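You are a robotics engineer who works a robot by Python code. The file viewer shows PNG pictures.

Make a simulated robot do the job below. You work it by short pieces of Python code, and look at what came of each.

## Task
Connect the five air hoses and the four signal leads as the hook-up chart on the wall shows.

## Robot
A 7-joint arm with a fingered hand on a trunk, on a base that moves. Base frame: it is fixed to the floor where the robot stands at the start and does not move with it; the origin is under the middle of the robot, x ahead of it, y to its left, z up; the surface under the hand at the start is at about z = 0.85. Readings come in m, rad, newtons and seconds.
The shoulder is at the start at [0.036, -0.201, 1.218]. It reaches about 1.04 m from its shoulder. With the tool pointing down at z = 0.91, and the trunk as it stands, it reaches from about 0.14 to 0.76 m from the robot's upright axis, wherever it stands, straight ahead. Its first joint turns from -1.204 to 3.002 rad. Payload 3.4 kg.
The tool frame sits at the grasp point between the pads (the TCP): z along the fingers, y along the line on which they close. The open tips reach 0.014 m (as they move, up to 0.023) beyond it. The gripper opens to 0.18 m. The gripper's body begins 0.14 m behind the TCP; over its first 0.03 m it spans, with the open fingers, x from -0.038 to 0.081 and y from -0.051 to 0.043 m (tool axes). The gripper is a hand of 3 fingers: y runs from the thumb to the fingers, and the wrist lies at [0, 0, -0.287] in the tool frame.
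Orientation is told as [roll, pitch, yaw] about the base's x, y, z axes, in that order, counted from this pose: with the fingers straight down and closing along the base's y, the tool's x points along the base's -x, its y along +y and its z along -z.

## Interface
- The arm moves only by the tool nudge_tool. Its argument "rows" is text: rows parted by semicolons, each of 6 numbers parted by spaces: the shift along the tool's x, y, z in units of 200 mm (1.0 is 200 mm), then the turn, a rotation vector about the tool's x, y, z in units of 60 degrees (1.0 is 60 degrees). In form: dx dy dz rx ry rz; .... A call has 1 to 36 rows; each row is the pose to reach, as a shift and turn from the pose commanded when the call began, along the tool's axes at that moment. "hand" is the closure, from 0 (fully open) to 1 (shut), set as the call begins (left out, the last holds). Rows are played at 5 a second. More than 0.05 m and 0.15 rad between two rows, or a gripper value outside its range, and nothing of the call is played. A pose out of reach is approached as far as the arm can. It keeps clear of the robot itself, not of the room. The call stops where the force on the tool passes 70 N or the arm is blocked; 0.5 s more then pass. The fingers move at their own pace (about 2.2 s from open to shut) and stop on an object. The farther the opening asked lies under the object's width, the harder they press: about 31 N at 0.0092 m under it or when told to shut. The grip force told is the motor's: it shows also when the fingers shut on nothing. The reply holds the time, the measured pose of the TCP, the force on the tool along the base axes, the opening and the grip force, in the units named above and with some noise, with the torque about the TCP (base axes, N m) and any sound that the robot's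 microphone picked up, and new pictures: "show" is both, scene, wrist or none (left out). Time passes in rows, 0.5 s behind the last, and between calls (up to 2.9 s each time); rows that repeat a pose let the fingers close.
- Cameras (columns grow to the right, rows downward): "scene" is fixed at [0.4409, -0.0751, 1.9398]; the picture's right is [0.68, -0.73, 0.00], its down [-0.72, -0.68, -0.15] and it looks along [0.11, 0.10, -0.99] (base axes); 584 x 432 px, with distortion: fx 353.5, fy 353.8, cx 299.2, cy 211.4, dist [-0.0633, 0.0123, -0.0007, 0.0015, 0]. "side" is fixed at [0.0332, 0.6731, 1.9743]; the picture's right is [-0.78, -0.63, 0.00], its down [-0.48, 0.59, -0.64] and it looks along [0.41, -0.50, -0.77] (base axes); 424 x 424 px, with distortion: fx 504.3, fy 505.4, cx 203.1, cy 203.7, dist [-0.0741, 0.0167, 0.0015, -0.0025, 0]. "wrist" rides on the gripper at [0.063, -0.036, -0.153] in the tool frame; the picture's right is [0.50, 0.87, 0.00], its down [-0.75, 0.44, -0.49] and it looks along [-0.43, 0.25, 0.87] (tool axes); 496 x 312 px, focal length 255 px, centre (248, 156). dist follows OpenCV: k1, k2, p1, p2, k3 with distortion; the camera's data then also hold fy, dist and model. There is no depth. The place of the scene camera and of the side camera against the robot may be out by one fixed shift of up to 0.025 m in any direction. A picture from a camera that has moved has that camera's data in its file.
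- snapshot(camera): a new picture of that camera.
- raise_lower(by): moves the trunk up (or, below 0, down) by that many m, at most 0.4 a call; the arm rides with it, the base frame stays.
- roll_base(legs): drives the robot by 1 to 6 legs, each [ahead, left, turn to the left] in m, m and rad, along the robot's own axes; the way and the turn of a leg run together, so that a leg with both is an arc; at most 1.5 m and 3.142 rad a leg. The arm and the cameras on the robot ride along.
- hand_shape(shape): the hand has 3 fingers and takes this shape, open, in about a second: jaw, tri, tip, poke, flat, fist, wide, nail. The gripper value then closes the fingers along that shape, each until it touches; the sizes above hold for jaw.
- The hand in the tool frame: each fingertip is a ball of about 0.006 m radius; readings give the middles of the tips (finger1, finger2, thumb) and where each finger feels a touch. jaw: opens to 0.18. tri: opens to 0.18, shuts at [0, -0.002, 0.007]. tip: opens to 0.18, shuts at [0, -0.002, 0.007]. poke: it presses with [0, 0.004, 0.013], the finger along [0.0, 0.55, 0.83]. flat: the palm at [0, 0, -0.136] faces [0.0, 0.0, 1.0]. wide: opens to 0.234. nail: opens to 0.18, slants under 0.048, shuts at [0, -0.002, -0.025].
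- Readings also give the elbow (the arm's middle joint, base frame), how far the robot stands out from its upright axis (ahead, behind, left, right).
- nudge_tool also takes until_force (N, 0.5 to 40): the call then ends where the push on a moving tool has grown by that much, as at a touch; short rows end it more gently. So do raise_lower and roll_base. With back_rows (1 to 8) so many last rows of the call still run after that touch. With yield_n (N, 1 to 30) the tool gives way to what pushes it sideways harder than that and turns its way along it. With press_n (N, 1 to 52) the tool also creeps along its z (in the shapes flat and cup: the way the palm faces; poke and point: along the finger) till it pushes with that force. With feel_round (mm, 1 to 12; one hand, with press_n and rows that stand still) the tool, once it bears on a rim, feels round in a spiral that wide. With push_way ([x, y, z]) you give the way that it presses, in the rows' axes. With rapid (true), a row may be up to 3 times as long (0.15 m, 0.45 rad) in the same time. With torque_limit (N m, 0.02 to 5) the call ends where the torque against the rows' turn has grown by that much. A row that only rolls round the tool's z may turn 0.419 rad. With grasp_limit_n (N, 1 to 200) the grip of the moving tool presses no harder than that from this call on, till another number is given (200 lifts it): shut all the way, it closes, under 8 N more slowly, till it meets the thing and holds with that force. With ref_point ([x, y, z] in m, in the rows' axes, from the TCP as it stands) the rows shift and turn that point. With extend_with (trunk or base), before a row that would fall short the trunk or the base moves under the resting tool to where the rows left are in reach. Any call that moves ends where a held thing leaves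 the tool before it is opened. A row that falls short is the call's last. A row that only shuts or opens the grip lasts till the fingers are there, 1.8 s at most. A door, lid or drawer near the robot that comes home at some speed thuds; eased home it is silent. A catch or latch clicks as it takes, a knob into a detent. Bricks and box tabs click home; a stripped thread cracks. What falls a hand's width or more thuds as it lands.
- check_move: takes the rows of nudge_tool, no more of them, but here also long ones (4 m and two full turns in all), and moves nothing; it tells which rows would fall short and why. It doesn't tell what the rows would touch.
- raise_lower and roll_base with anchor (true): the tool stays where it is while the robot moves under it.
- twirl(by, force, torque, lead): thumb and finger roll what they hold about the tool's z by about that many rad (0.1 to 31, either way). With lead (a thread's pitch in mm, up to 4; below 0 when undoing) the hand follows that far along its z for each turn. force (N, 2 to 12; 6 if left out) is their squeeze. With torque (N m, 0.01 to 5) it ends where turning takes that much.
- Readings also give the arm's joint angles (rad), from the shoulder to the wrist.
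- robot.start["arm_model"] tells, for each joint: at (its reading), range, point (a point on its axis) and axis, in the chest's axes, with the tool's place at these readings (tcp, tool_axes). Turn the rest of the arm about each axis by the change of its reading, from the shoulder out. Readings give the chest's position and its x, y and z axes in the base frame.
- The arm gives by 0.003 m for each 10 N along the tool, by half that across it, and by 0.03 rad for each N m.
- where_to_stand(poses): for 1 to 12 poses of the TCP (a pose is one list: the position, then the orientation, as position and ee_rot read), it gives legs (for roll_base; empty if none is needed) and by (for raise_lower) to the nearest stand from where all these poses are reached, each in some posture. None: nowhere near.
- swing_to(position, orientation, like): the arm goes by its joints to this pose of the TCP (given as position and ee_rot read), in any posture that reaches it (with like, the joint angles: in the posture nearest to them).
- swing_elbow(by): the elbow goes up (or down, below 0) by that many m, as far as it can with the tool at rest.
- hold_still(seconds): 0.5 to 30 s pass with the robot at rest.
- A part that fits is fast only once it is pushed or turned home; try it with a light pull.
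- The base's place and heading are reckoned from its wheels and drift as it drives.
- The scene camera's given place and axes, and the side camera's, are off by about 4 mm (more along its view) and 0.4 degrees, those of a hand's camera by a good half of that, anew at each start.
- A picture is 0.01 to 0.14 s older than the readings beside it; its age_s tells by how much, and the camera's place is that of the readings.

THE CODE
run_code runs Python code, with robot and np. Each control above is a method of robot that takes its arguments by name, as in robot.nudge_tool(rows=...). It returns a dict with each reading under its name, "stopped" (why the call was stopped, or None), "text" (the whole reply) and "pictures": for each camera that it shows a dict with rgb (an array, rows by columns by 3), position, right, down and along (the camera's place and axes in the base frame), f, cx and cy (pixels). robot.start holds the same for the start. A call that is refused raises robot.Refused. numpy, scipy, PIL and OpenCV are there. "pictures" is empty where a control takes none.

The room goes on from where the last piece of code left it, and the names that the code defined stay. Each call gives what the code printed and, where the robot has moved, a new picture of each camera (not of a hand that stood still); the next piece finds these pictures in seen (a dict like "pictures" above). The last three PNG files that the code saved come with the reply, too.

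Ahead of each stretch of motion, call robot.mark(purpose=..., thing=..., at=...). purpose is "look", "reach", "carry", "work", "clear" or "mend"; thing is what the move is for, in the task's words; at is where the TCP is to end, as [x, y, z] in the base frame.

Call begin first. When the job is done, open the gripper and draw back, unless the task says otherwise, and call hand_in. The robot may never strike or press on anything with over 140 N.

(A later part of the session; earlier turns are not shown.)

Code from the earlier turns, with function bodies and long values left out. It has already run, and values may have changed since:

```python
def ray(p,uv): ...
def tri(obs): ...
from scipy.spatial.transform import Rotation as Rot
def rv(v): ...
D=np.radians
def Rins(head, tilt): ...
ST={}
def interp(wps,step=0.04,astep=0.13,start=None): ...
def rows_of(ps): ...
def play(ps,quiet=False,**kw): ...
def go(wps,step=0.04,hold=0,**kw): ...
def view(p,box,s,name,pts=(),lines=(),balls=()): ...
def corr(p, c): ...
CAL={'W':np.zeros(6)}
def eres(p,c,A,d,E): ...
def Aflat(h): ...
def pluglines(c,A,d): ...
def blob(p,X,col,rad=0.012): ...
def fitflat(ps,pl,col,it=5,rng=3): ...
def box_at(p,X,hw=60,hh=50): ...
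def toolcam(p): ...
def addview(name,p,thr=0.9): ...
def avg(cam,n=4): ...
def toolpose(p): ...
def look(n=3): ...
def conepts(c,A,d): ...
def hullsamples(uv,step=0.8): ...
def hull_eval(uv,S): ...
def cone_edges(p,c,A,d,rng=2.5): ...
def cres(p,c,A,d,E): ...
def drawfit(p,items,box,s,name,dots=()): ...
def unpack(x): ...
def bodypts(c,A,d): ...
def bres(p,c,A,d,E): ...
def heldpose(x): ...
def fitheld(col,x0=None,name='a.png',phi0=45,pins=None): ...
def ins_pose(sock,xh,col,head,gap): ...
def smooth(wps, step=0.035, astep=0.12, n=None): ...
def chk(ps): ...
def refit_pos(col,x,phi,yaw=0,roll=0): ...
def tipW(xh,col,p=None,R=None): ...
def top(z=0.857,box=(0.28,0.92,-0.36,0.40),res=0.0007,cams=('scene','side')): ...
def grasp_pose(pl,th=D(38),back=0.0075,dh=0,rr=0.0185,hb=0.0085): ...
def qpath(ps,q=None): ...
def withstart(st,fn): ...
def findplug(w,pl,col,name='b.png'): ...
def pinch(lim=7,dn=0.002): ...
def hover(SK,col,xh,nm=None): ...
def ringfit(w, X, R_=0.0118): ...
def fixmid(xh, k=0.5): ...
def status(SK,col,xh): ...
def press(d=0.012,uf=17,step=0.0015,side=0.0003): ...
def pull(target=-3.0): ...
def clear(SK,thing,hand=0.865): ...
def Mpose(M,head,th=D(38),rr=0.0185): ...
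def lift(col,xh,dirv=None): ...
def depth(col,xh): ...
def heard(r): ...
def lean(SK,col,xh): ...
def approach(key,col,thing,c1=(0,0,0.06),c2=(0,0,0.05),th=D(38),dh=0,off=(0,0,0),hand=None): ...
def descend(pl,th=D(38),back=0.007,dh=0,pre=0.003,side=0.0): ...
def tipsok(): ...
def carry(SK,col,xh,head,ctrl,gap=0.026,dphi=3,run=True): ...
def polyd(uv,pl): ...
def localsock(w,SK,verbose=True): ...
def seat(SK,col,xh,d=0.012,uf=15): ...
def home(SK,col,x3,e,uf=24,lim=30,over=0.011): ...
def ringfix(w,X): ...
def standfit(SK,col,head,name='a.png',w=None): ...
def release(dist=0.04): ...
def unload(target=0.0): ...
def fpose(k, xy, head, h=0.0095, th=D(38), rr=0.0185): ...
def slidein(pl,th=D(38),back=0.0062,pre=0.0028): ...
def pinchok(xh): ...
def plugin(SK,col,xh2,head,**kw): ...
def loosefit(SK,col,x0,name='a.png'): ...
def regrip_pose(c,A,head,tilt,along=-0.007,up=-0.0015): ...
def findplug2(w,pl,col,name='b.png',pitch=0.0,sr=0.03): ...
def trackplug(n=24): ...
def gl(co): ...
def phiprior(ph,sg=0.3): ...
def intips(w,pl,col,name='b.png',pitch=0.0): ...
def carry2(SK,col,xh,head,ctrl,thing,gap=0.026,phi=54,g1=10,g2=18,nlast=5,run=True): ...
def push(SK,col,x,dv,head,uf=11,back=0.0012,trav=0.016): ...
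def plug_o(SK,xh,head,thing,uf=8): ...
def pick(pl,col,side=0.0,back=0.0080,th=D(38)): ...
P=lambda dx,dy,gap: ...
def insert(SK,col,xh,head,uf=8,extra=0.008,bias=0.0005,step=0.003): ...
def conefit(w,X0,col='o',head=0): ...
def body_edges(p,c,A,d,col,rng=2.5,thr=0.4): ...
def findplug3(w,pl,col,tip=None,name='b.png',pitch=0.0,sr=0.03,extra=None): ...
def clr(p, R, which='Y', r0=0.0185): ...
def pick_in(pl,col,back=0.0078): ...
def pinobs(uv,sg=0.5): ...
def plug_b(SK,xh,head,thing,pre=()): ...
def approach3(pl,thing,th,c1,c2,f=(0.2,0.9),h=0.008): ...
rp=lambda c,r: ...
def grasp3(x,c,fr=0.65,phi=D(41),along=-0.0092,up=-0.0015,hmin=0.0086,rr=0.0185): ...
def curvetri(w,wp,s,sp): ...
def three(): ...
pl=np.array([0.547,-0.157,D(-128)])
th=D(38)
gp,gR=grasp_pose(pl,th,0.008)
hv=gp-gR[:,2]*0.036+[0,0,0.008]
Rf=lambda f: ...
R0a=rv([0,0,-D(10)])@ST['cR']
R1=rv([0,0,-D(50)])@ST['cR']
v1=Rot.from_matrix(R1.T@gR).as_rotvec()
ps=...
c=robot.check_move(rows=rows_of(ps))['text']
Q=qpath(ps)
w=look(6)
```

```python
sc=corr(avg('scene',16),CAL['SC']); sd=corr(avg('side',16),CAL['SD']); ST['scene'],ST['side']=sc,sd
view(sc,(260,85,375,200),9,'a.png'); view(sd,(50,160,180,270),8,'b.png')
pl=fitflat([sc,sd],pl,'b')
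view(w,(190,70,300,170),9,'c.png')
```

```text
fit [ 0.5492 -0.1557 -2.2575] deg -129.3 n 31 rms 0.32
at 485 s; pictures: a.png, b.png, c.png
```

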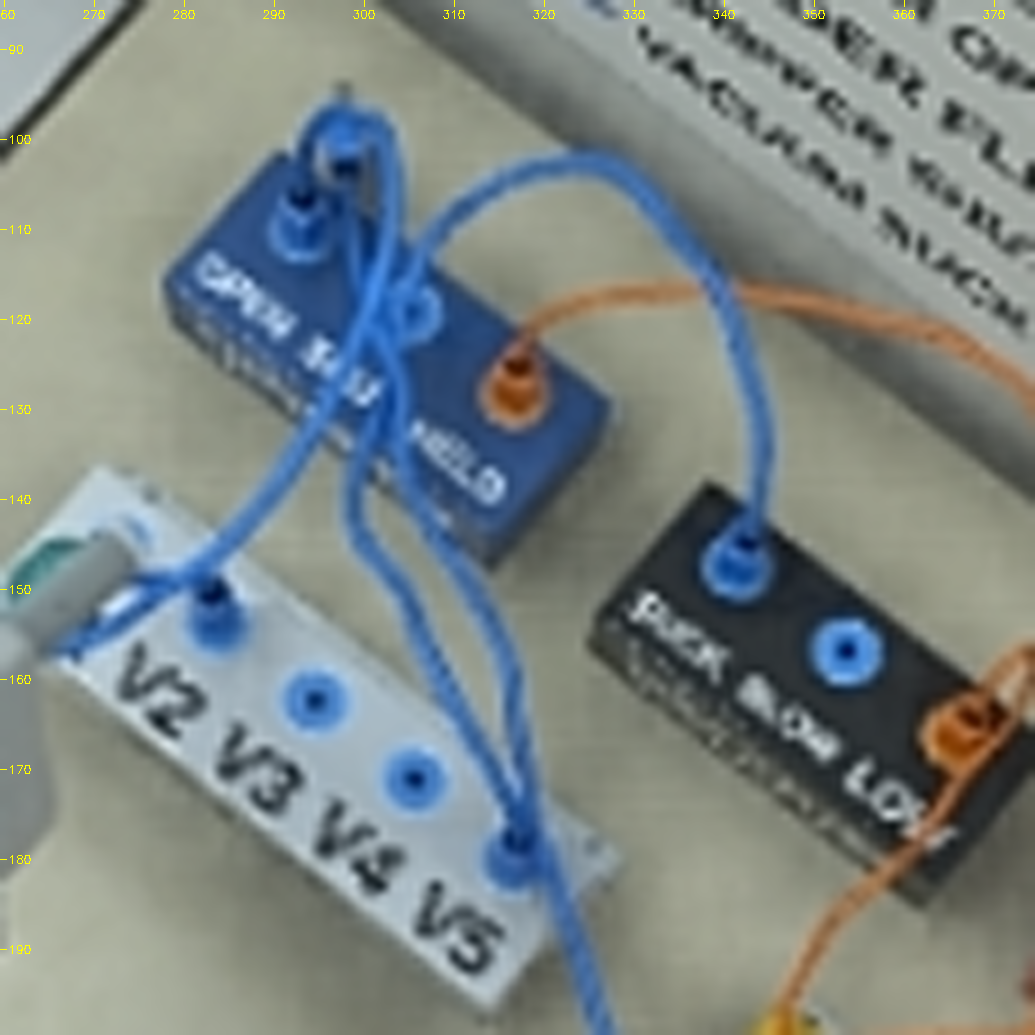

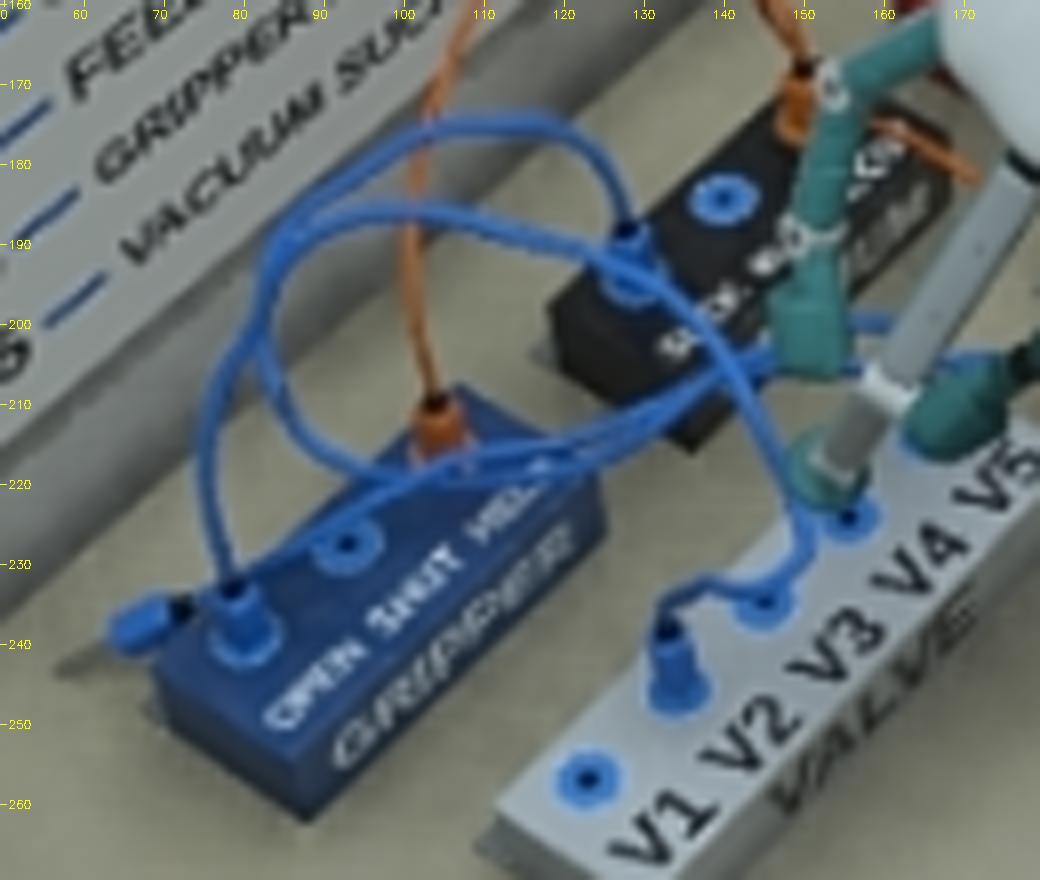

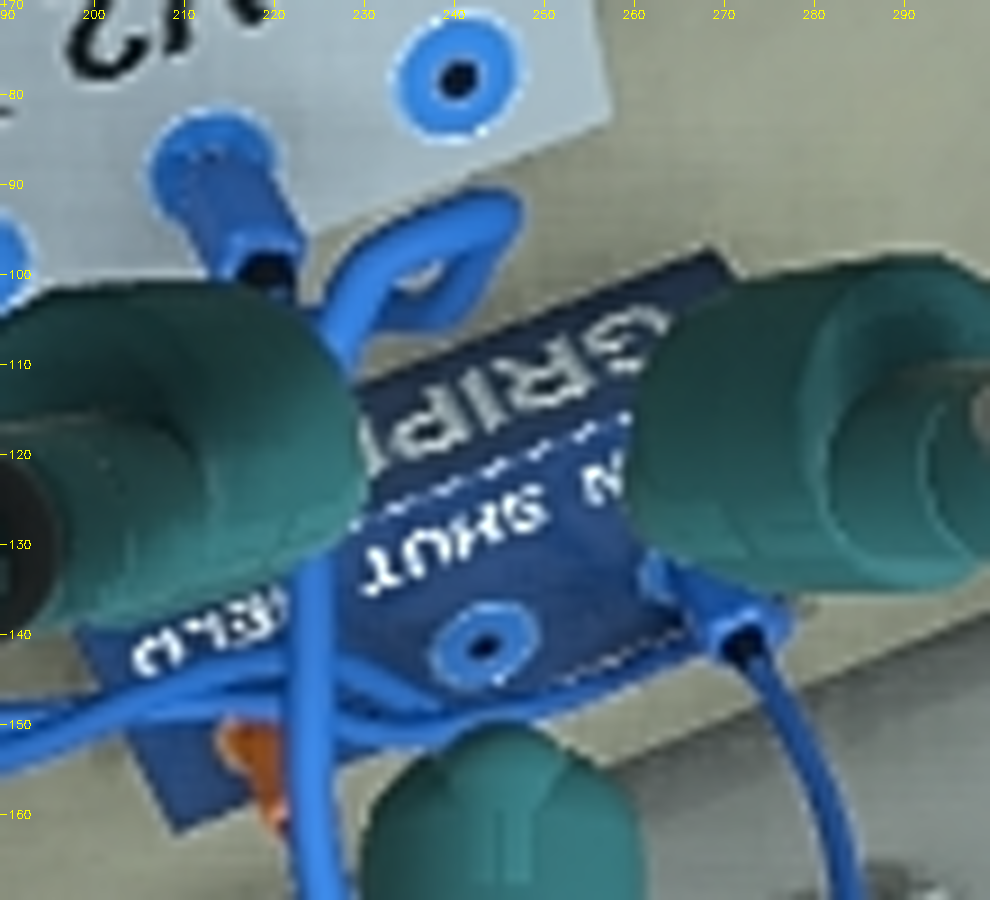

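```python
from scipy.interpolate import splprep,splev
from scipy.ndimage import gaussian_filter1d
def dense(P,n=150):
    P=np.array(P,float); d=np.r_[0,np.cumsum(np.linalg.norm(np.diff(P,axis=0),axis=1))]
    tck,_=splprep(P.T,u=d/d[-1],s=0,k=min(3,len(P)-1)); return np.array(splev(np.linspace(0,1,n),tck)).T
def trace(c1,P1,c2,P2,n=150,sg=3):
    A,B=dense(P1,n),dense(P2,n); da=np.array([ray(c1,u) for u in A]); db=np.array([ray(c2,u) for u in B]); b=c2['position']-c1['position']
    N=np.cross(da[:,None],db[None]); C=np.abs(N@b)/np.linalg.norm(N,axis=2)*1e3; C=C**2
    Dm=np.full((n,n),1e18); Dm[0,0]=C[0,0]; bk={}
    for i in range(n):
        for j in range(n):
            if i==j==0: continue
            o=[(Dm[i-a,j-c]+C[i,j]*max(a,c)+pen,(i-a,j-c)) for a,c,pen in((1,1,0),(1,2,1.5),(2,1,1.5),(1,4,7),(4,1,7)) if i>=a and j>=c]
            if o: Dm[i,j],bk[i,j]=min(o)
    k=(n-1,n-1); pa=[k]
    while k!=(0,0): k=bk[k]; pa.append(k)
    pa=pa[::-1]; X=np.array([tri([(c1,A[i]),(c2,B[j])])[0] for i,j in pa]); e=np.sqrt([C[i,j] for i,j in pa])
    X=gaussian_filter1d(X,sg,axis=0,mode='nearest'); d=np.r_[0,np.cumsum(np.linalg.norm(np.diff(X,axis=0),axis=1))]
    s=np.arange(0,d[-1],0.005); print('len %.3f  ray miss mean %.1f max %.1f mm'%(d[-1],e.mean(),e.max()))
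    return np.stack([np.interp(s,d,X[:,k]) for k in range(3)],1)
HC={}
HC['h1']=trace(sc,[(293.5,105.5),(294,100),(298,96.5),(302,100),(303,108),(302,116),(299.5,123),(295,132),(289,141),(282,148),(275,152.5),(268,157),(270,153),(276,149.5),(283,149.5)],
 sd,[(78.5,232),(75.5,222),(76,210),(81,200),(86,190),(93,186.5),(102,186),(115,189),(128,194),(138,203),(144,212),(149,222),(150,228),(146,232.5),(138,232.5),(133,236)])
print(HC['h1'][::6].round(3))
s2=[(128,188),(125,180.5),(119,175.5),(110,175),(101,177),(92,183),(85,190),(82,199),(83,208),(88,215.5),(97,219.5),(110,220),(122,218),(132,213),(142,206),(152,201),(160,200.5),(164,204),(165.5,208)]
for alt in ([(302.5,125),(300,135),(298.5,143),(304,150),(309,161),(314,171),(317.5,177)],[(303.5,125),(304.5,135),(311,147),(316,158),(317,168),(317.5,177)]):
    X=trace(sc,[(343,144),(344.5,133),(342,122),(337,112),(330,104),(323,102),(315,105),(308,110),(305,116)]+alt,sd,s2); print(X[::6].round(3))
```

```text
len 0.439  ray miss mean 0.5 max 2.3 mm
[[0.792 0.25  0.928]
 [0.793 0.248 0.958]
 [0.793 0.24  0.986]
 [0.789 0.227 1.014]
 [0.782 0.213 1.039]
 [0.771 0.195 1.06 ]
 [0.751 0.175 1.064]
 [0.725 0.16  1.06 ]
 [0.696 0.151 1.059]
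 [0.667 0.148 1.051]
 [0.64  0.152 1.04 ]
 [0.614 0.161 1.029]
 [0.609 0.173 1.004]
 [0.628 0.18  0.983]
 [0.648 0.178 0.961]]
len 0.489  ray miss mean 0.7 max 3.8 mm
[[0.804 0.056 0.925]
 [0.809 0.062 0.954]
 [0.821 0.078 0.976]
 [0.834 0.103 0.984]
 [0.846 0.13  0.978]
 [0.852 0.157 0.968]
 [0.839 0.183 0.964]
 [0.823 0.198 0.944]
 [0.796 0.201 0.933]
 [0.769 0.189 0.93 ]
 [0.744 0.174 0.936]
 [0.72  0.16  0.948]
 [0.702 0.141 0.961]
 [0.695 0.112 0.966]
 [0.682 0.087 0.975]
 [0.673 0.063 0.963]
 [0.673 0.049 0.936]]
len 0.468  ray miss mean 0.7 max 3.8 mm
[[0.804 0.056 0.925]
 [0.809 0.061 0.954]
 [0.821 0.078 0.976]
 [0.834 0.103 0.984]
 [0.846 0.13  0.979]
 [0.852 0.157 0.968]
 [0.839 0.183 0.964]
 [0.823 0.198 0.944]
 [0.796 0.201 0.933]
 [0.77  0.187 0.927]
 [0.749 0.166 0.924]
 [0.737 0.14  0.919]
 [0.727 0.112 0.921]
 [0.714 0.089 0.935]
 [0.696 0.069 0.949]
 [0.678 0.05  0.942]]
at 485 s; pictures: none, as the robot has not moved
```

```python
def handsegs(r0=0.0185):
    S=[]
    for ang in (30,150,270):
        e=np.array([np.cos(D(ang)),np.sin(D(ang)),0]); J=[e*r0+[0,0,0.007],e*(r0+0.0265)+[0,0,-0.020],e*(r0*0.6+0.05)+[0,0,-0.068],e*0.035+[0,0,-0.14]]
        S+=[(a,b,0.007,ang) for a,b in zip(J,J[1:])]
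    return S
L=[(ST['p']+ST['R']@a,ST['p']+ST['R']@b) for a,b,_,_ in handsegs()]
view(sd,(135,130,235,235),10,'a.png',lines=L); view(w,(0,40,496,312),2.4,'b.png',lines=L)
```

```text
at 485 s; pictures: a.png, b.png
```

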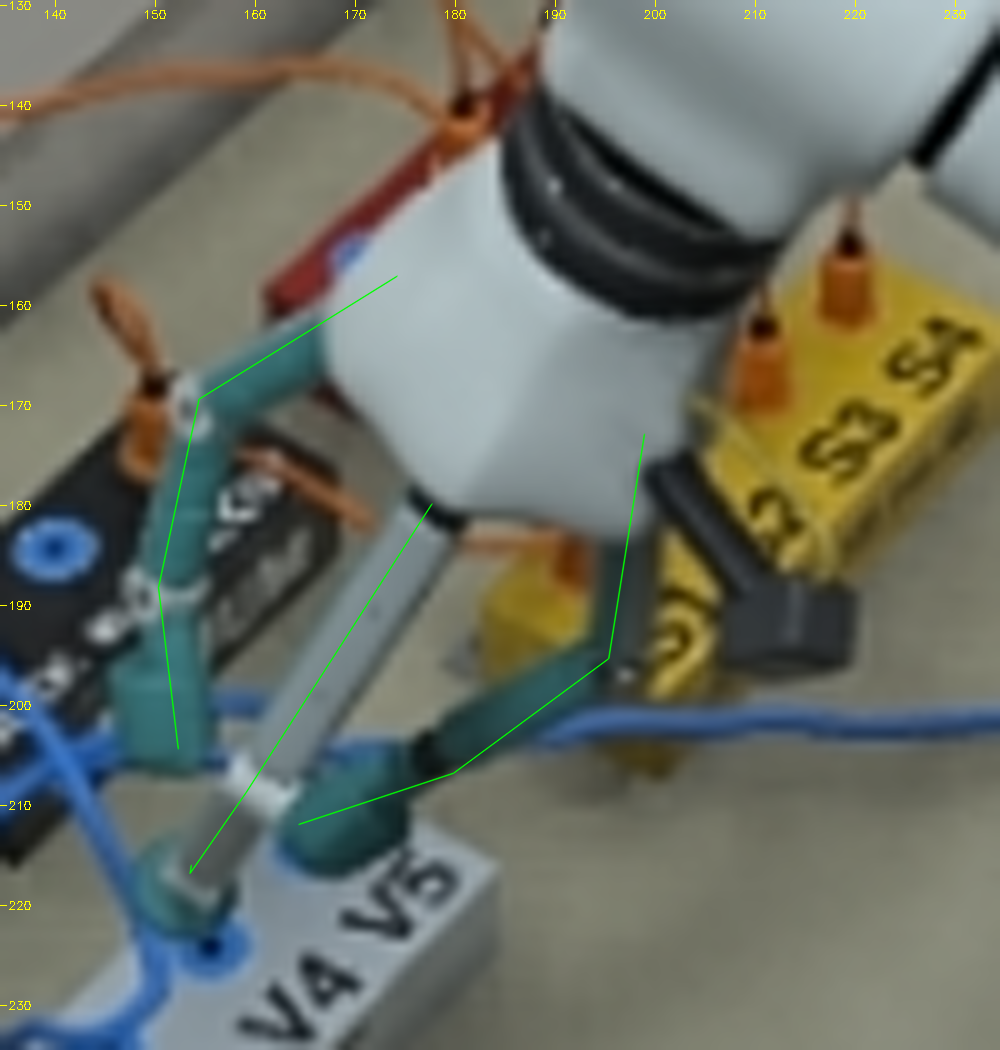

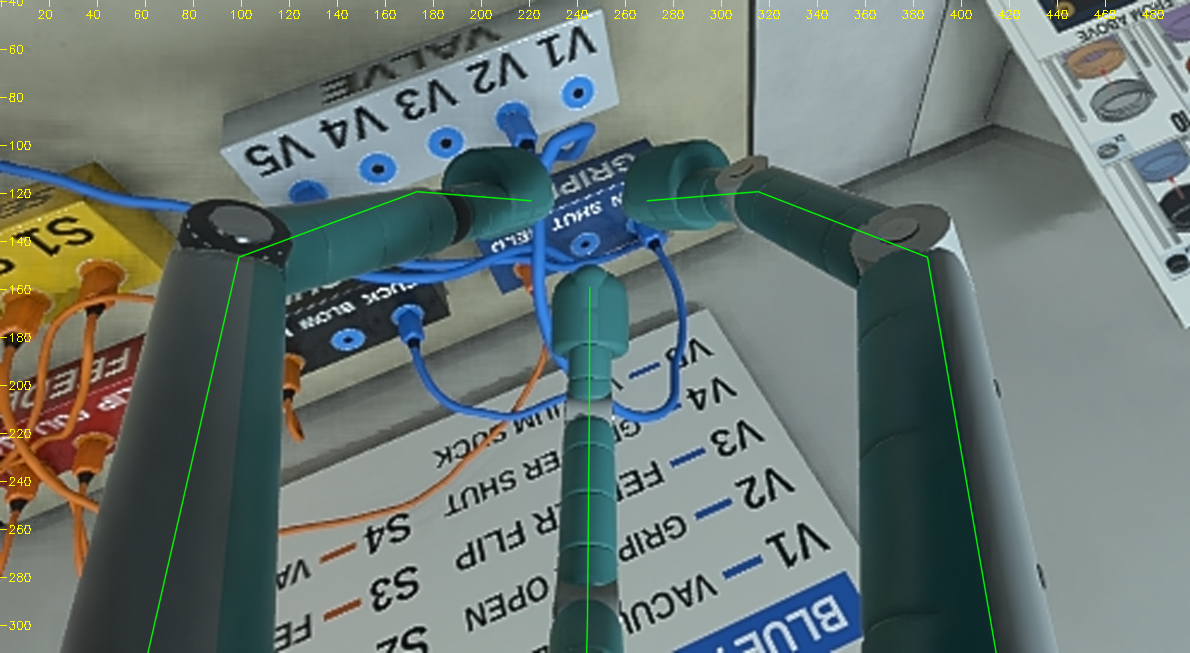

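```python
def handpts(r0=0.0185,xh=None):
    P=[];lab=[]
    def seg(a,b,r,l,r2=None):
        a,b=np.array(a,float),np.array(b,float); n=max(2,int(np.linalg.norm(b-a)/0.005)+1)
        for t in np.linspace(0,1,n): P.append(np.r_[a+(b-a)*t,r if r2 is None else r+(r2-r)*t]); lab.append(l)
    for ang,nm in ((30,'f1'),(150,'f2'),(270,'th')):
        e=np.array([np.cos(D(ang)),np.sin(D(ang)),0]); J=[e*r0+[0,0,0.007],e*(r0+0.0245)+[0,0,-0.018],e*(r0*0.6+0.05)+[0,0,-0.064],e*0.035+[0,0,-0.14]]
        seg(J[0],J[1],0.006,nm+'d'); seg(J[1],J[2],0.007,nm+'m'); seg(J[2],J[3],0.008,nm+'p')
        seg(e*(r0+0.008)+[0,0,0.004],e*(r0+0.015)+[0,0,-0.003],0.0105,nm+'b')
    seg([0,0,-0.172],[0,0,-0.22],0.043,'palm',0.037); seg([0,0,-0.27],[0,0,-0.32],0.052,'wrist')
    seg([0.066,-0.038,-0.16],[0.068,-0.039,-0.165],0.016,'cam'); seg([0.06,-0.035,-0.17],[0.03,-0.02,-0.19],0.008,'cam')
    if xh is not None:
        c,A=heldpose(xh); seg(c-A[:,0]*0.01,c+A[:,0]*0.008,0.009,'plug'); seg(c+A[:,0]*0.013,c+A[:,0]*0.042,0.003,'pin')
    return np.array(P),np.array(lab)
def hclr(p,R,H=None,keys=None):
    P,lab=H if H is not None else HP0; X=p+P[:,:3]@R.T; o={}
    for k in (keys or HC):
        d=np.linalg.norm(X[:,None]-HC[k][None],axis=2)-P[:,3:4]-(0.003 if k[0]=='h' else 0.002); i,j=np.unravel_index(d.argmin(),d.shape); o[k]=(int(round(d[i,j]*1e3)),str(lab[i]))
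    return o
HP0=handpts()
HC['h2']=X
HC['h3']=trace(sc,[(298,104),(299,112),(301,121),(302,128),(299.5,137),(299,144),(304,150),(309,161),(316,174),(321,184)],sd,[(73,235),(82,230),(92,225),(100,220),(110,216),(122,214),(134,210),(145,206),(158,205),(168,205)]); print(HC['h3'][::5].round(3))
HC['o4']=trace(sc,[(317.5,125),(319,121),(326,118),(338,117),(352,119),(365,122),(375,129)],sd,[(104,209),(102,198),(101,187),(103,175),(108,163),(114,151),(122,144)]); print(HC['o4'][::6].round(3))
Rg=Rins(D(50),D(24))
wp=[(np.array([0.62,0.07,1.11]),Rg),(np.array([0.69,0.06,1.08]),Rg),(np.array([0.695,0.085,1.012]),Rg)]
ps1=smooth(wp,step=0.03)
ps2=interp([(np.array([0.725,0.17,1.012]),Rg),(np.array([0.762,0.27,1.015]),Rg)],0.015,start=ps1[-1])
for p,R in ps1+ps2: print(p.round(3),hclr(p,R))
print(robot.check_move(rows=rows_of(ps1+ps2))['text'])
```

```text
len 0.313  ray miss mean 0.5 max 9.9 mm
[[0.815 0.252 0.893]
 [0.8   0.236 0.907]
 [0.786 0.219 0.918]
 [0.772 0.202 0.93 ]
 [0.758 0.185 0.942]
 [0.741 0.17  0.952]
 [0.721 0.159 0.962]
 [0.703 0.145 0.972]
 [0.697 0.123 0.968]
 [0.69  0.1   0.964]
 [0.681 0.078 0.955]
 [0.676 0.059 0.94 ]
 [0.673 0.04  0.924]]
len 0.209  ray miss mean 0.4 max 2.4 mm
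[[0.796 0.154 0.926]
 [0.8   0.15  0.955]
 [0.819 0.133 0.969]
 [0.838 0.111 0.974]
 [0.851 0.086 0.982]
 [0.86  0.06  0.994]
 [0.868 0.033 1.001]]
[0.577 0.153 1.105] {'h1': (64, 'f2b'), 'h2': (186, 'f2b'), 'h3': (153, 'f2b'), 'o4': (237, 'f2b')}
[0.591 0.131 1.105] {'h1': (63, 'f2b'), 'h2': (171, 'f2b'), 'h3': (144, 'f2b'), 'o4': (226, 'f2b')}
[0.608 0.11  1.102] {'h1': (62, 'f2b'), 'h2': (155, 'thb'), 'h3': (136, 'f2b'), 'o4': (213, 'f2b')}
[0.628 0.093 1.097] {'h1': (56, 'f1b'), 'h2': (137, 'thb'), 'h3': (127, 'f2b'), 'o4': (199, 'f2b')}
[0.649 0.08  1.086] {'h1': (48, 'f1b'), 'h2': (118, 'thb'), 'h3': (111, 'thb'), 'o4': (181, 'f2b')}
[0.669 0.074 1.07 ] {'h1': (40, 'f1b'), 'h2': (96, 'thb'), 'h3': (91, 'thb'), 'o4': (160, 'f2b')}
[0.685 0.075 1.049] {'h1': (31, 'f1b'), 'h2': (71, 'thb'), 'h3': (68, 'thb'), 'o4': (136, 'f2b')}
[0.693 0.081 1.024] {'h1': (24, 'f1m'), 'h2': (46, 'thb'), 'h3': (42, 'thb'), 'o4': (114, 'f2b')}
[0.695 0.085 1.012] {'h1': (19, 'f1m'), 'h2': (34, 'thb'), 'h3': (29, 'thb'), 'o4': (105, 'f2b')}
[0.699 0.097 1.012] {'h1': (7, 'f1m'), 'h2': (37, 'thb'), 'h3': (24, 'thb'), 'o4': (96, 'f2b')}
[0.704 0.109 1.012] {'h1': (-5, 'f1m'), 'h2': (41, 'thb'), 'h3': (21, 'thb'), 'o4': (87, 'f2b')}
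[0.708 0.121 1.012] {'h1': (-2, 'f1m'), 'h2': (47, 'thb'), 'h3': (20, 'thb'), 'o4': (79, 'f2b')}
[0.712 0.134 1.012] {'h1': (9, 'f1m'), 'h2': (53, 'thb'), 'h3': (16, 'thb'), 'o4': (73, 'f2b')}
[0.716 0.146 1.012] {'h1': (20, 'f1m'), 'h2': (59, 'thb'), 'h3': (13, 'thb'), 'o4': (68, 'f2b')}
[0.721 0.158 1.012] {'h1': (27, 'f2m'), 'h2': (66, 'thb'), 'h3': (12, 'thb'), 'o4': (65, 'f2b')}
[0.725 0.17  1.012] {'h1': (20, 'f2m'), 'h2': (69, 'thb'), 'h3': (14, 'thb'), 'o4': (64, 'f2b')}
[0.73  0.183 1.012] {'h1': (13, 'f2m'), 'h2': (67, 'thb'), 'h3': (19, 'thb'), 'o4': (65, 'f2b')}
[0.734 0.195 1.013] {'h1': (6, 'thp'), 'h2': (67, 'thb'), 'h3': (25, 'thb'), 'o4': (69, 'f2b')}
[0.739 0.208 1.013] {'h1': (-6, 'thp'), 'h2': (68, 'thb'), 'h3': (33, 'thb'), 'o4': (74, 'f2b')}
[0.744 0.22  1.014] {'h1': (-5, 'thp'), 'h2': (70, 'thb'), 'h3': (42, 'thb'), 'o4': (81, 'f2b')}
[0.748 0.232 1.014] {'h1': (-6, 'f2b'), 'h2': (72, 'thb'), 'h3': (51, 'thb'), 'o4': (89, 'f2b')}
[0.753 0.245 1.014] {'h1': (0, 'f2b'), 'h2': (75, 'thb'), 'h3': (60, 'thb'), 'o4': (96, 'thb')}
[0.757 0.258 1.015] {'h1': (11, 'f2b'), 'h2': (79, 'thb'), 'h3': (67, 'thb'), 'o4': (103, 'thb')}
[0.762 0.27  1.015] {'h1': (23, 'f2b'), 'h2': (84, 'thb'), 'h3': (74, 'thb'), 'o4': (110, 'thb')}
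every row is in reach
fingertips at the last pose, as now bent (base frame): [[0.759, 0.287, 1.01], [0.783, 0.267, 1.01], [0.755, 0.258, 0.999]]
at 485 s; pictures: scene, wrist, side
```

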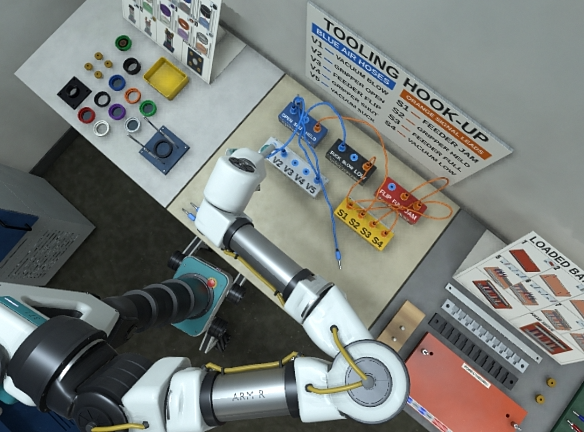

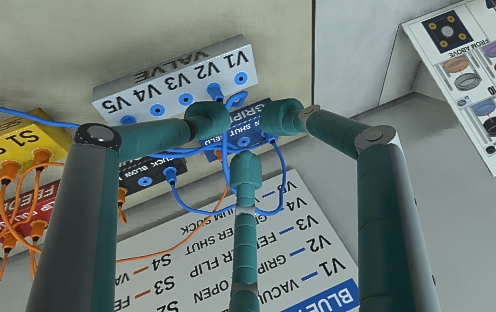

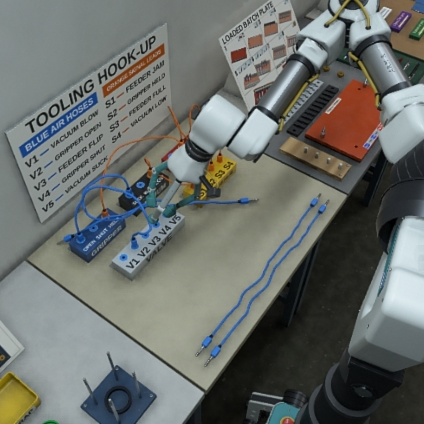

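```python
robot.mark(purpose='mend',thing='air hose V2-GRIPPER OPEN: ease its arch back upright, clear of GRIPPER SHUT and V3',at=[0.728,0.225,1.02])
ps1=smooth([(np.array([0.62,0.07,1.11]),Rg),(np.array([0.685,0.06,1.08]),Rg),(np.array([0.69,0.085,1.018]),Rg)],step=0.03)
r=play(ps1,quiet=True)
r=go([(np.array([0.712,0.155,1.018]),Rg),(np.array([0.728,0.225,1.02]),Rg)],step=0.015,until_force=4)
def pair(n=10):
    global sc,sd
    sc=corr(avg('scene',n),CAL['SC']); sd=corr(avg('side',n),CAL['SD']); ST['scene'],ST['side']=sc,sd
    view(sc,(240,65,375,200),7.5,'a.png'); view(sd,(40,150,190,280),7,'b.png')
pair(); w=look(3); view(w,(0,0,496,312),2.2,'c.png')
```

```text
t 493.3 stop None p [0.728, 0.2247, 1.0195] rpy [0.418, 0.002, -0.702] F [0.2, -0.3, -0.4] T [0.04, -0.04, -0.02] w 0.023 gf 0.0
   tips [[0.0154, 0.0099, 0.0077], [-0.0162, 0.0091, 0.0065], [-0.0001, -0.0183, 0.0072]] q [1.707, 0.681, -2.039, 1.742, 1.381, -0.806, 0.541]
   > joints allow a turn about the tool's z of: [2.443, -3.491]
   > stops so far: 1, the hardest at 72 N
at 493 s; pictures: scene, wrist, side, a.png, b.png, c.png
```

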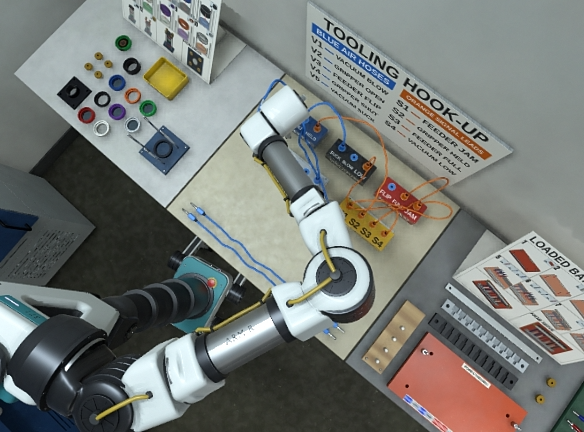

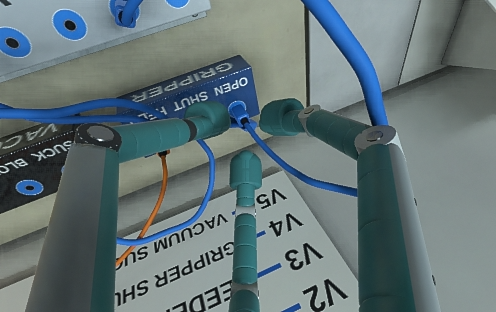

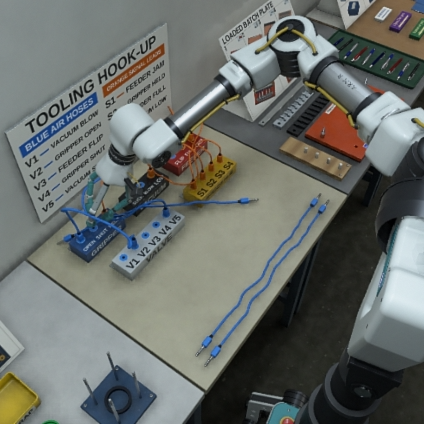

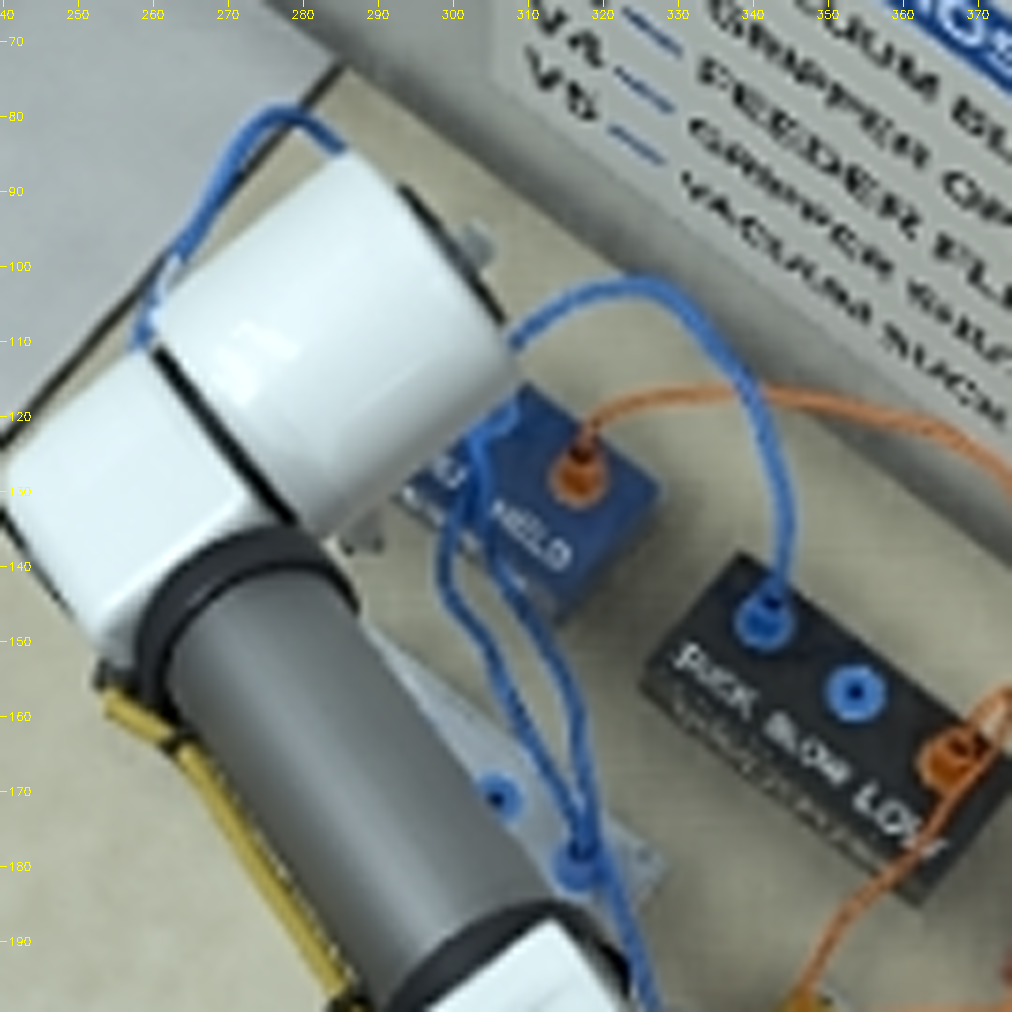

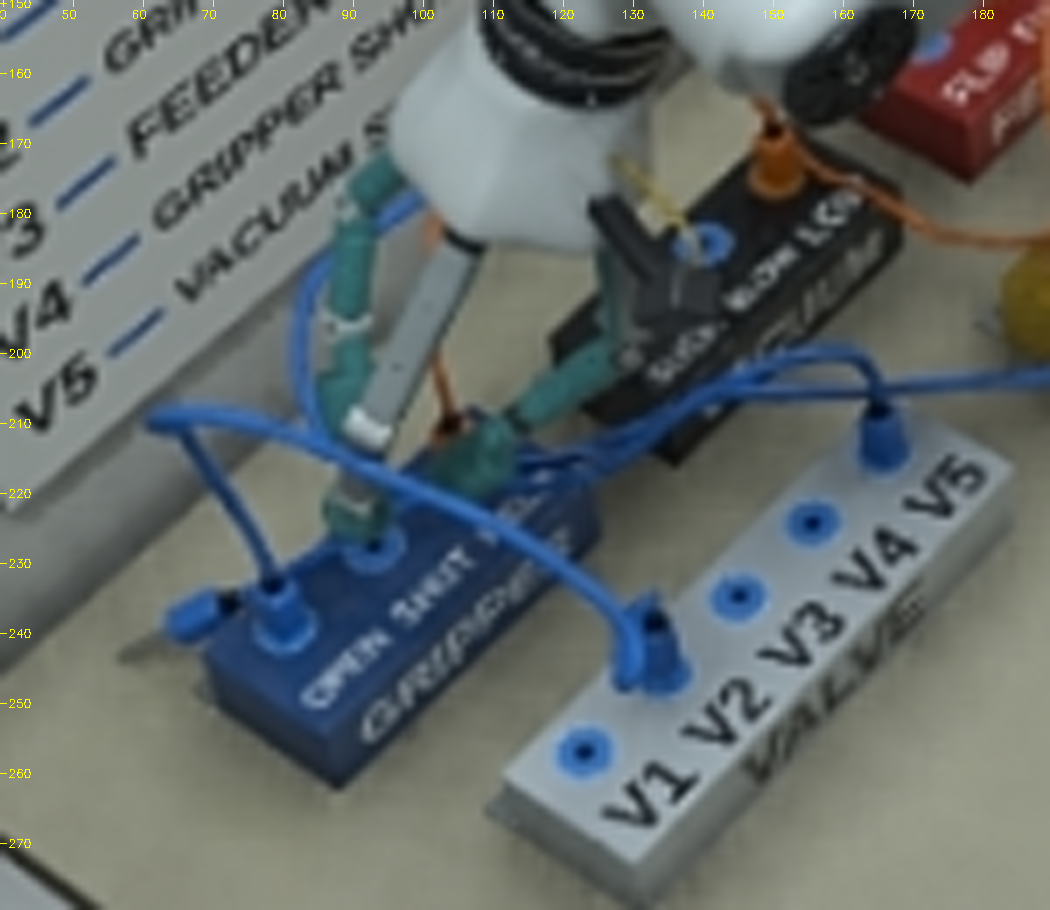

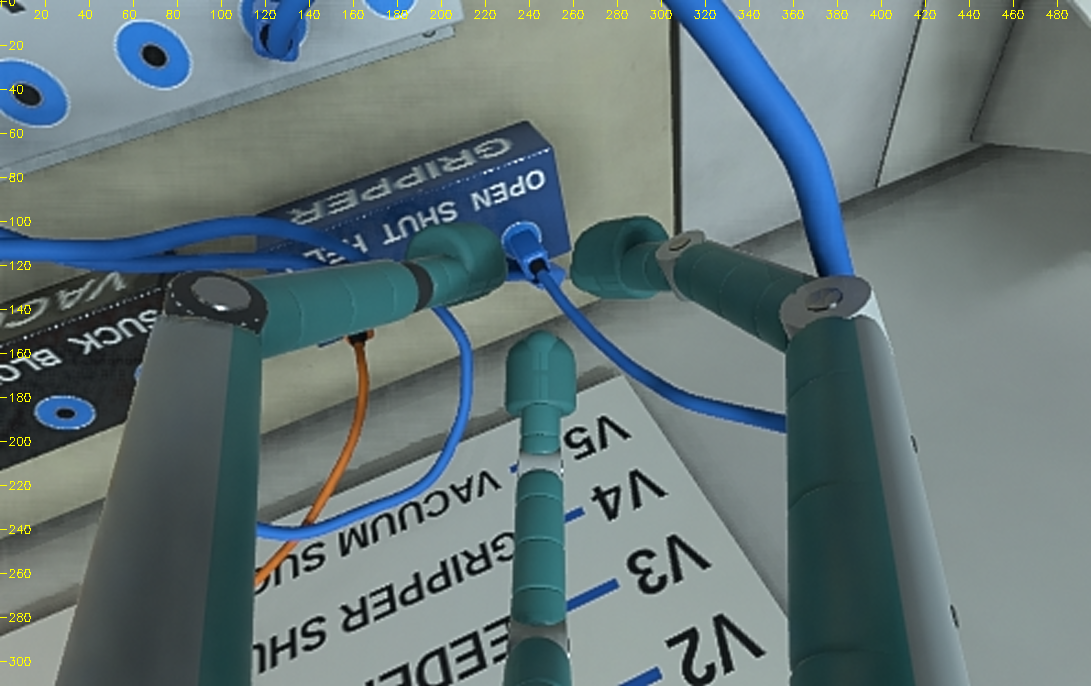

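```python
gp,gR=grasp_pose(pl,th,0.008); hv=gp-gR[:,2]*0.036+[0,0,0.008]
robot.mark(purpose='clear',thing='air hose V2-GRIPPER OPEN',at=[0.68,0.10,1.05])
r=go([(np.array([0.70,0.15,1.025]),Rg),(np.array([0.672,0.095,1.045]),Rg)],step=0.02)
pair(); w=look(3); view(w,(0,0,496,312),2.2,'c.png')
```

```text
t 495.5 stop None p [0.6714, 0.0946, 1.0433] rpy [0.42, 0.001, -0.701] F [-0.2, 0.5, 0.7] T [0.02, 0.02, 0.01] w 0.023 gf 0.1
   tips [[0.0154, 0.0099, 0.0077], [-0.0162, 0.0091, 0.0065], [-0.0001, -0.0183, 0.0072]] q [1.822, 1.049, -2.105, 2.051, 1.337, -0.85, 0.461]
   > joints allow a turn about the tool's z of: [2.618, -3.491]
   > stops so far: 1, the hardest at 72 N
at 496 s; pictures: scene, wrist, side, a.png, b.png, c.png
```

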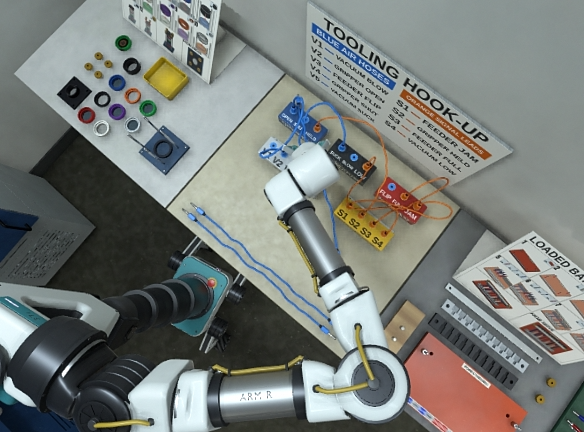

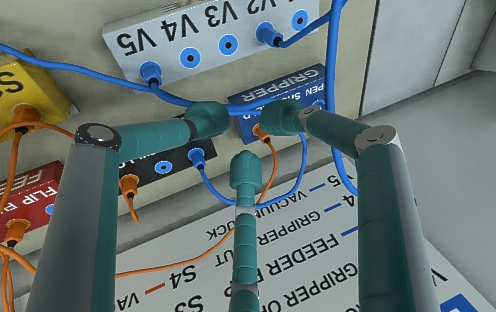

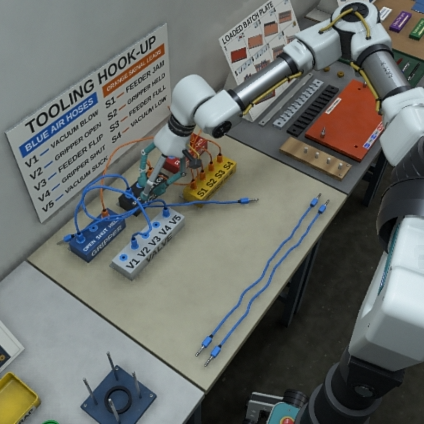

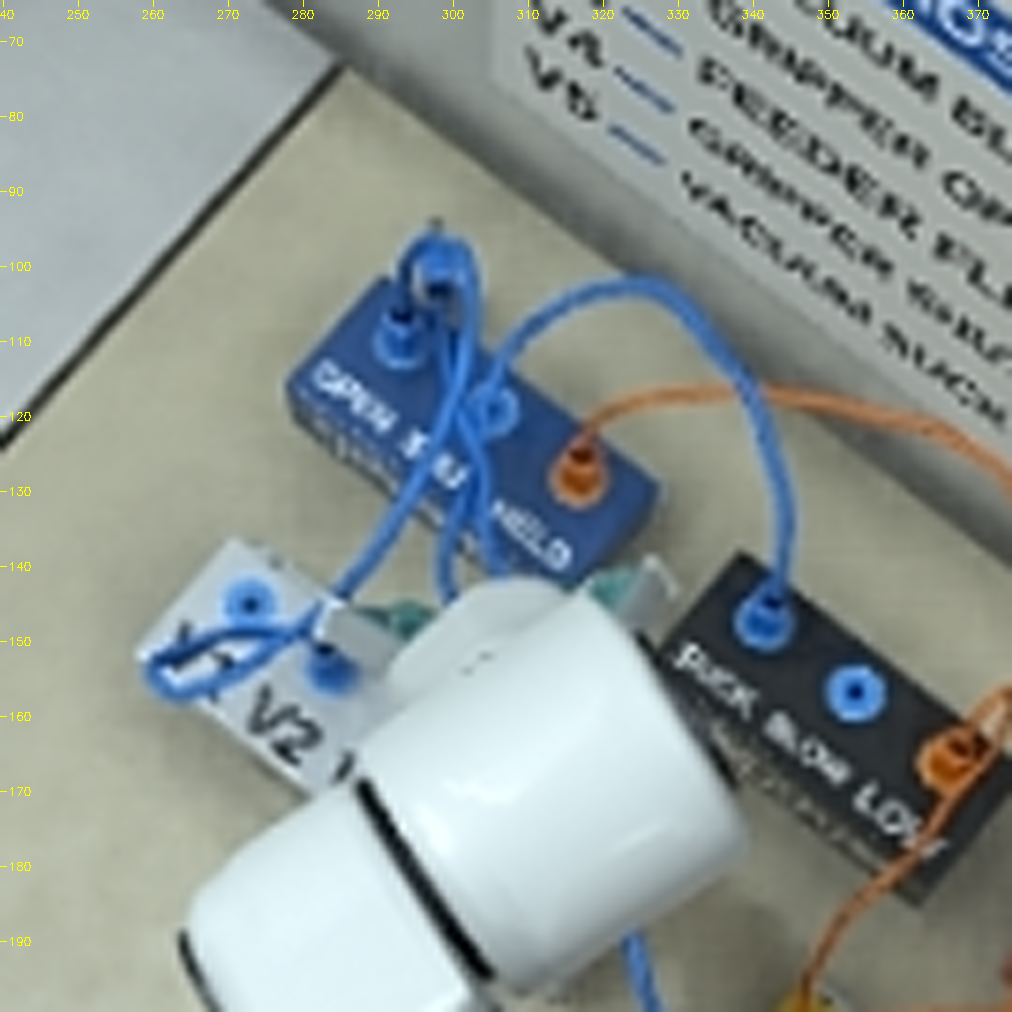

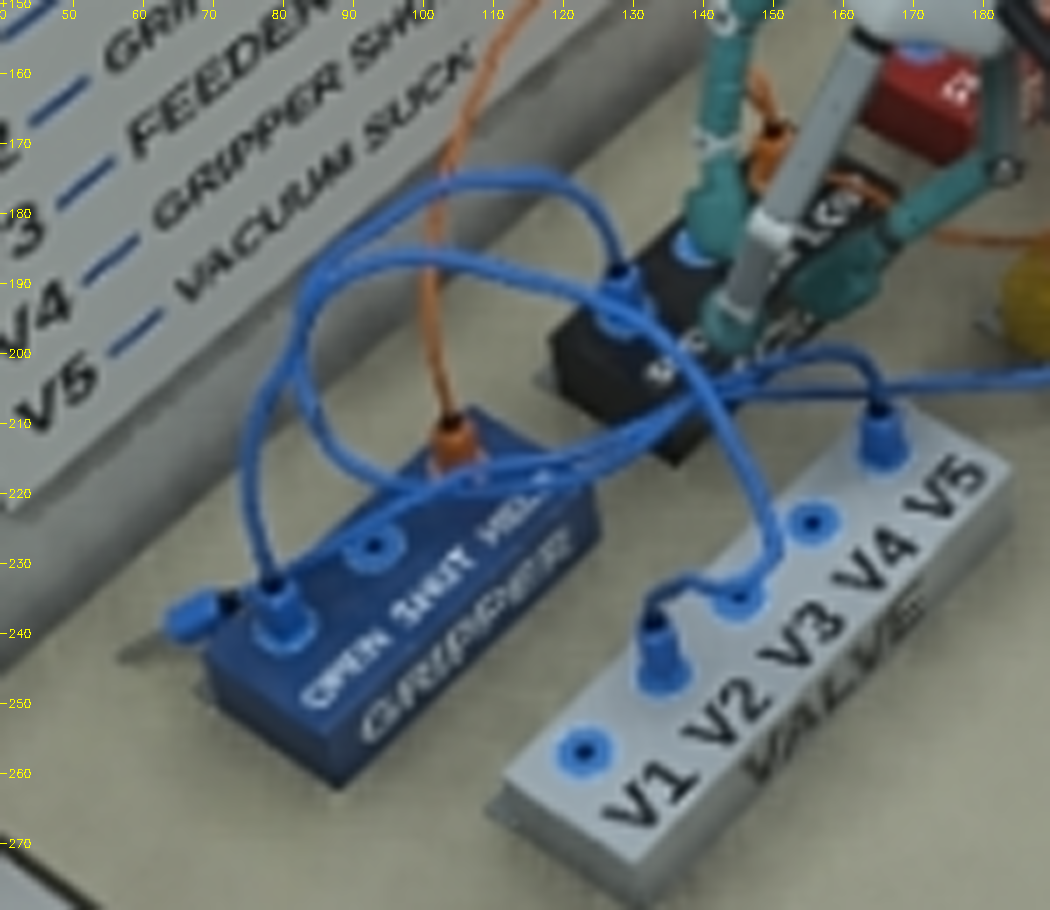

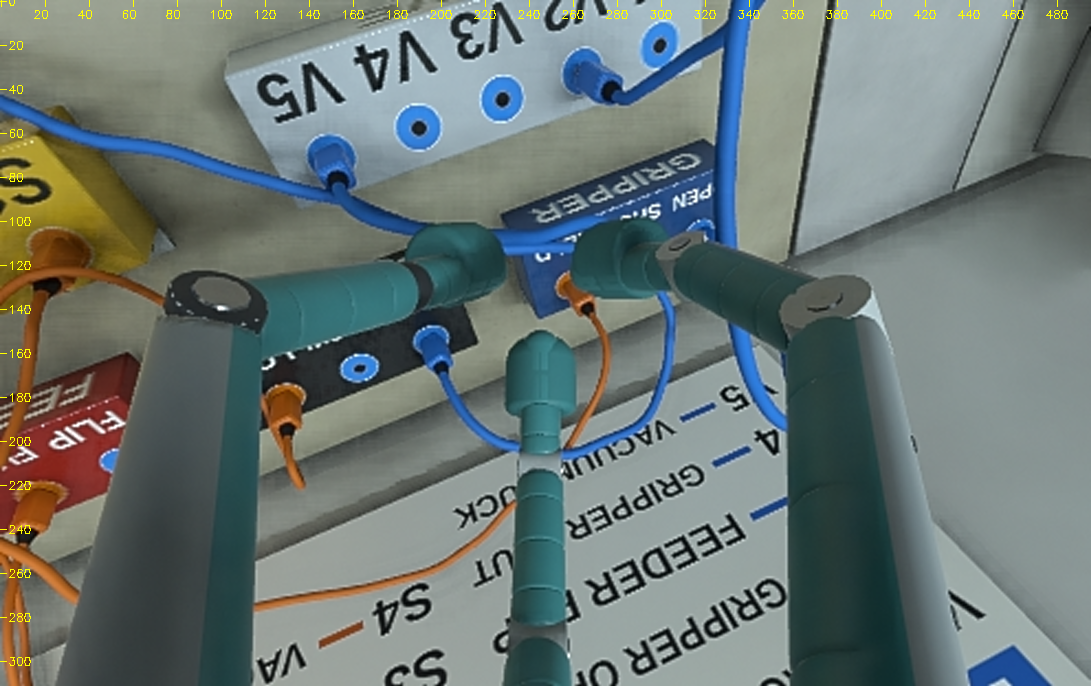

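```python
w=approach3(pl,'air hose V4-GRIPPER SHUT: its free plug',D(38),np.array([-0.06,-0.07,0.02]),np.array([-0.01,0.0,0.07]))
x,c,A=findplug2(w,pl,'b',name='b.png',pitch=0.0,sr=0.03) ; print(x,c)
```

```text
t 498.3 stop None p [0.5701, -0.1337, 0.9052] rpy [-0.665, -0.004, -0.685] F [-0.1, 0.3, 0.4] T [0.01, 0.01, 0.01] w 0.023 gf 0.0
   tips [[0.0154, 0.0099, 0.0077], [-0.0162, 0.0091, 0.0065], [-0.0001, -0.0183, 0.0072]] q [1.536, 0.757, -2.185, 1.529, 1.653, -1.592, 0.126]
   > joints allow a turn about the tool's z of: [2.967, -2.967]
   > stops so far: 1, the hardest at 72 N
plug [ 0.5478 -0.155   0.8593] deg [-125.6    9.6    0.8] n 93 rms 0.22
[ 0.54776671 -0.15495546 -2.19253149  0.16805589  0.01329859] [ 0.54776671 -0.15495546  0.85931826]
at 498 s; pictures: scene, wrist, side, w.png, b.png
```

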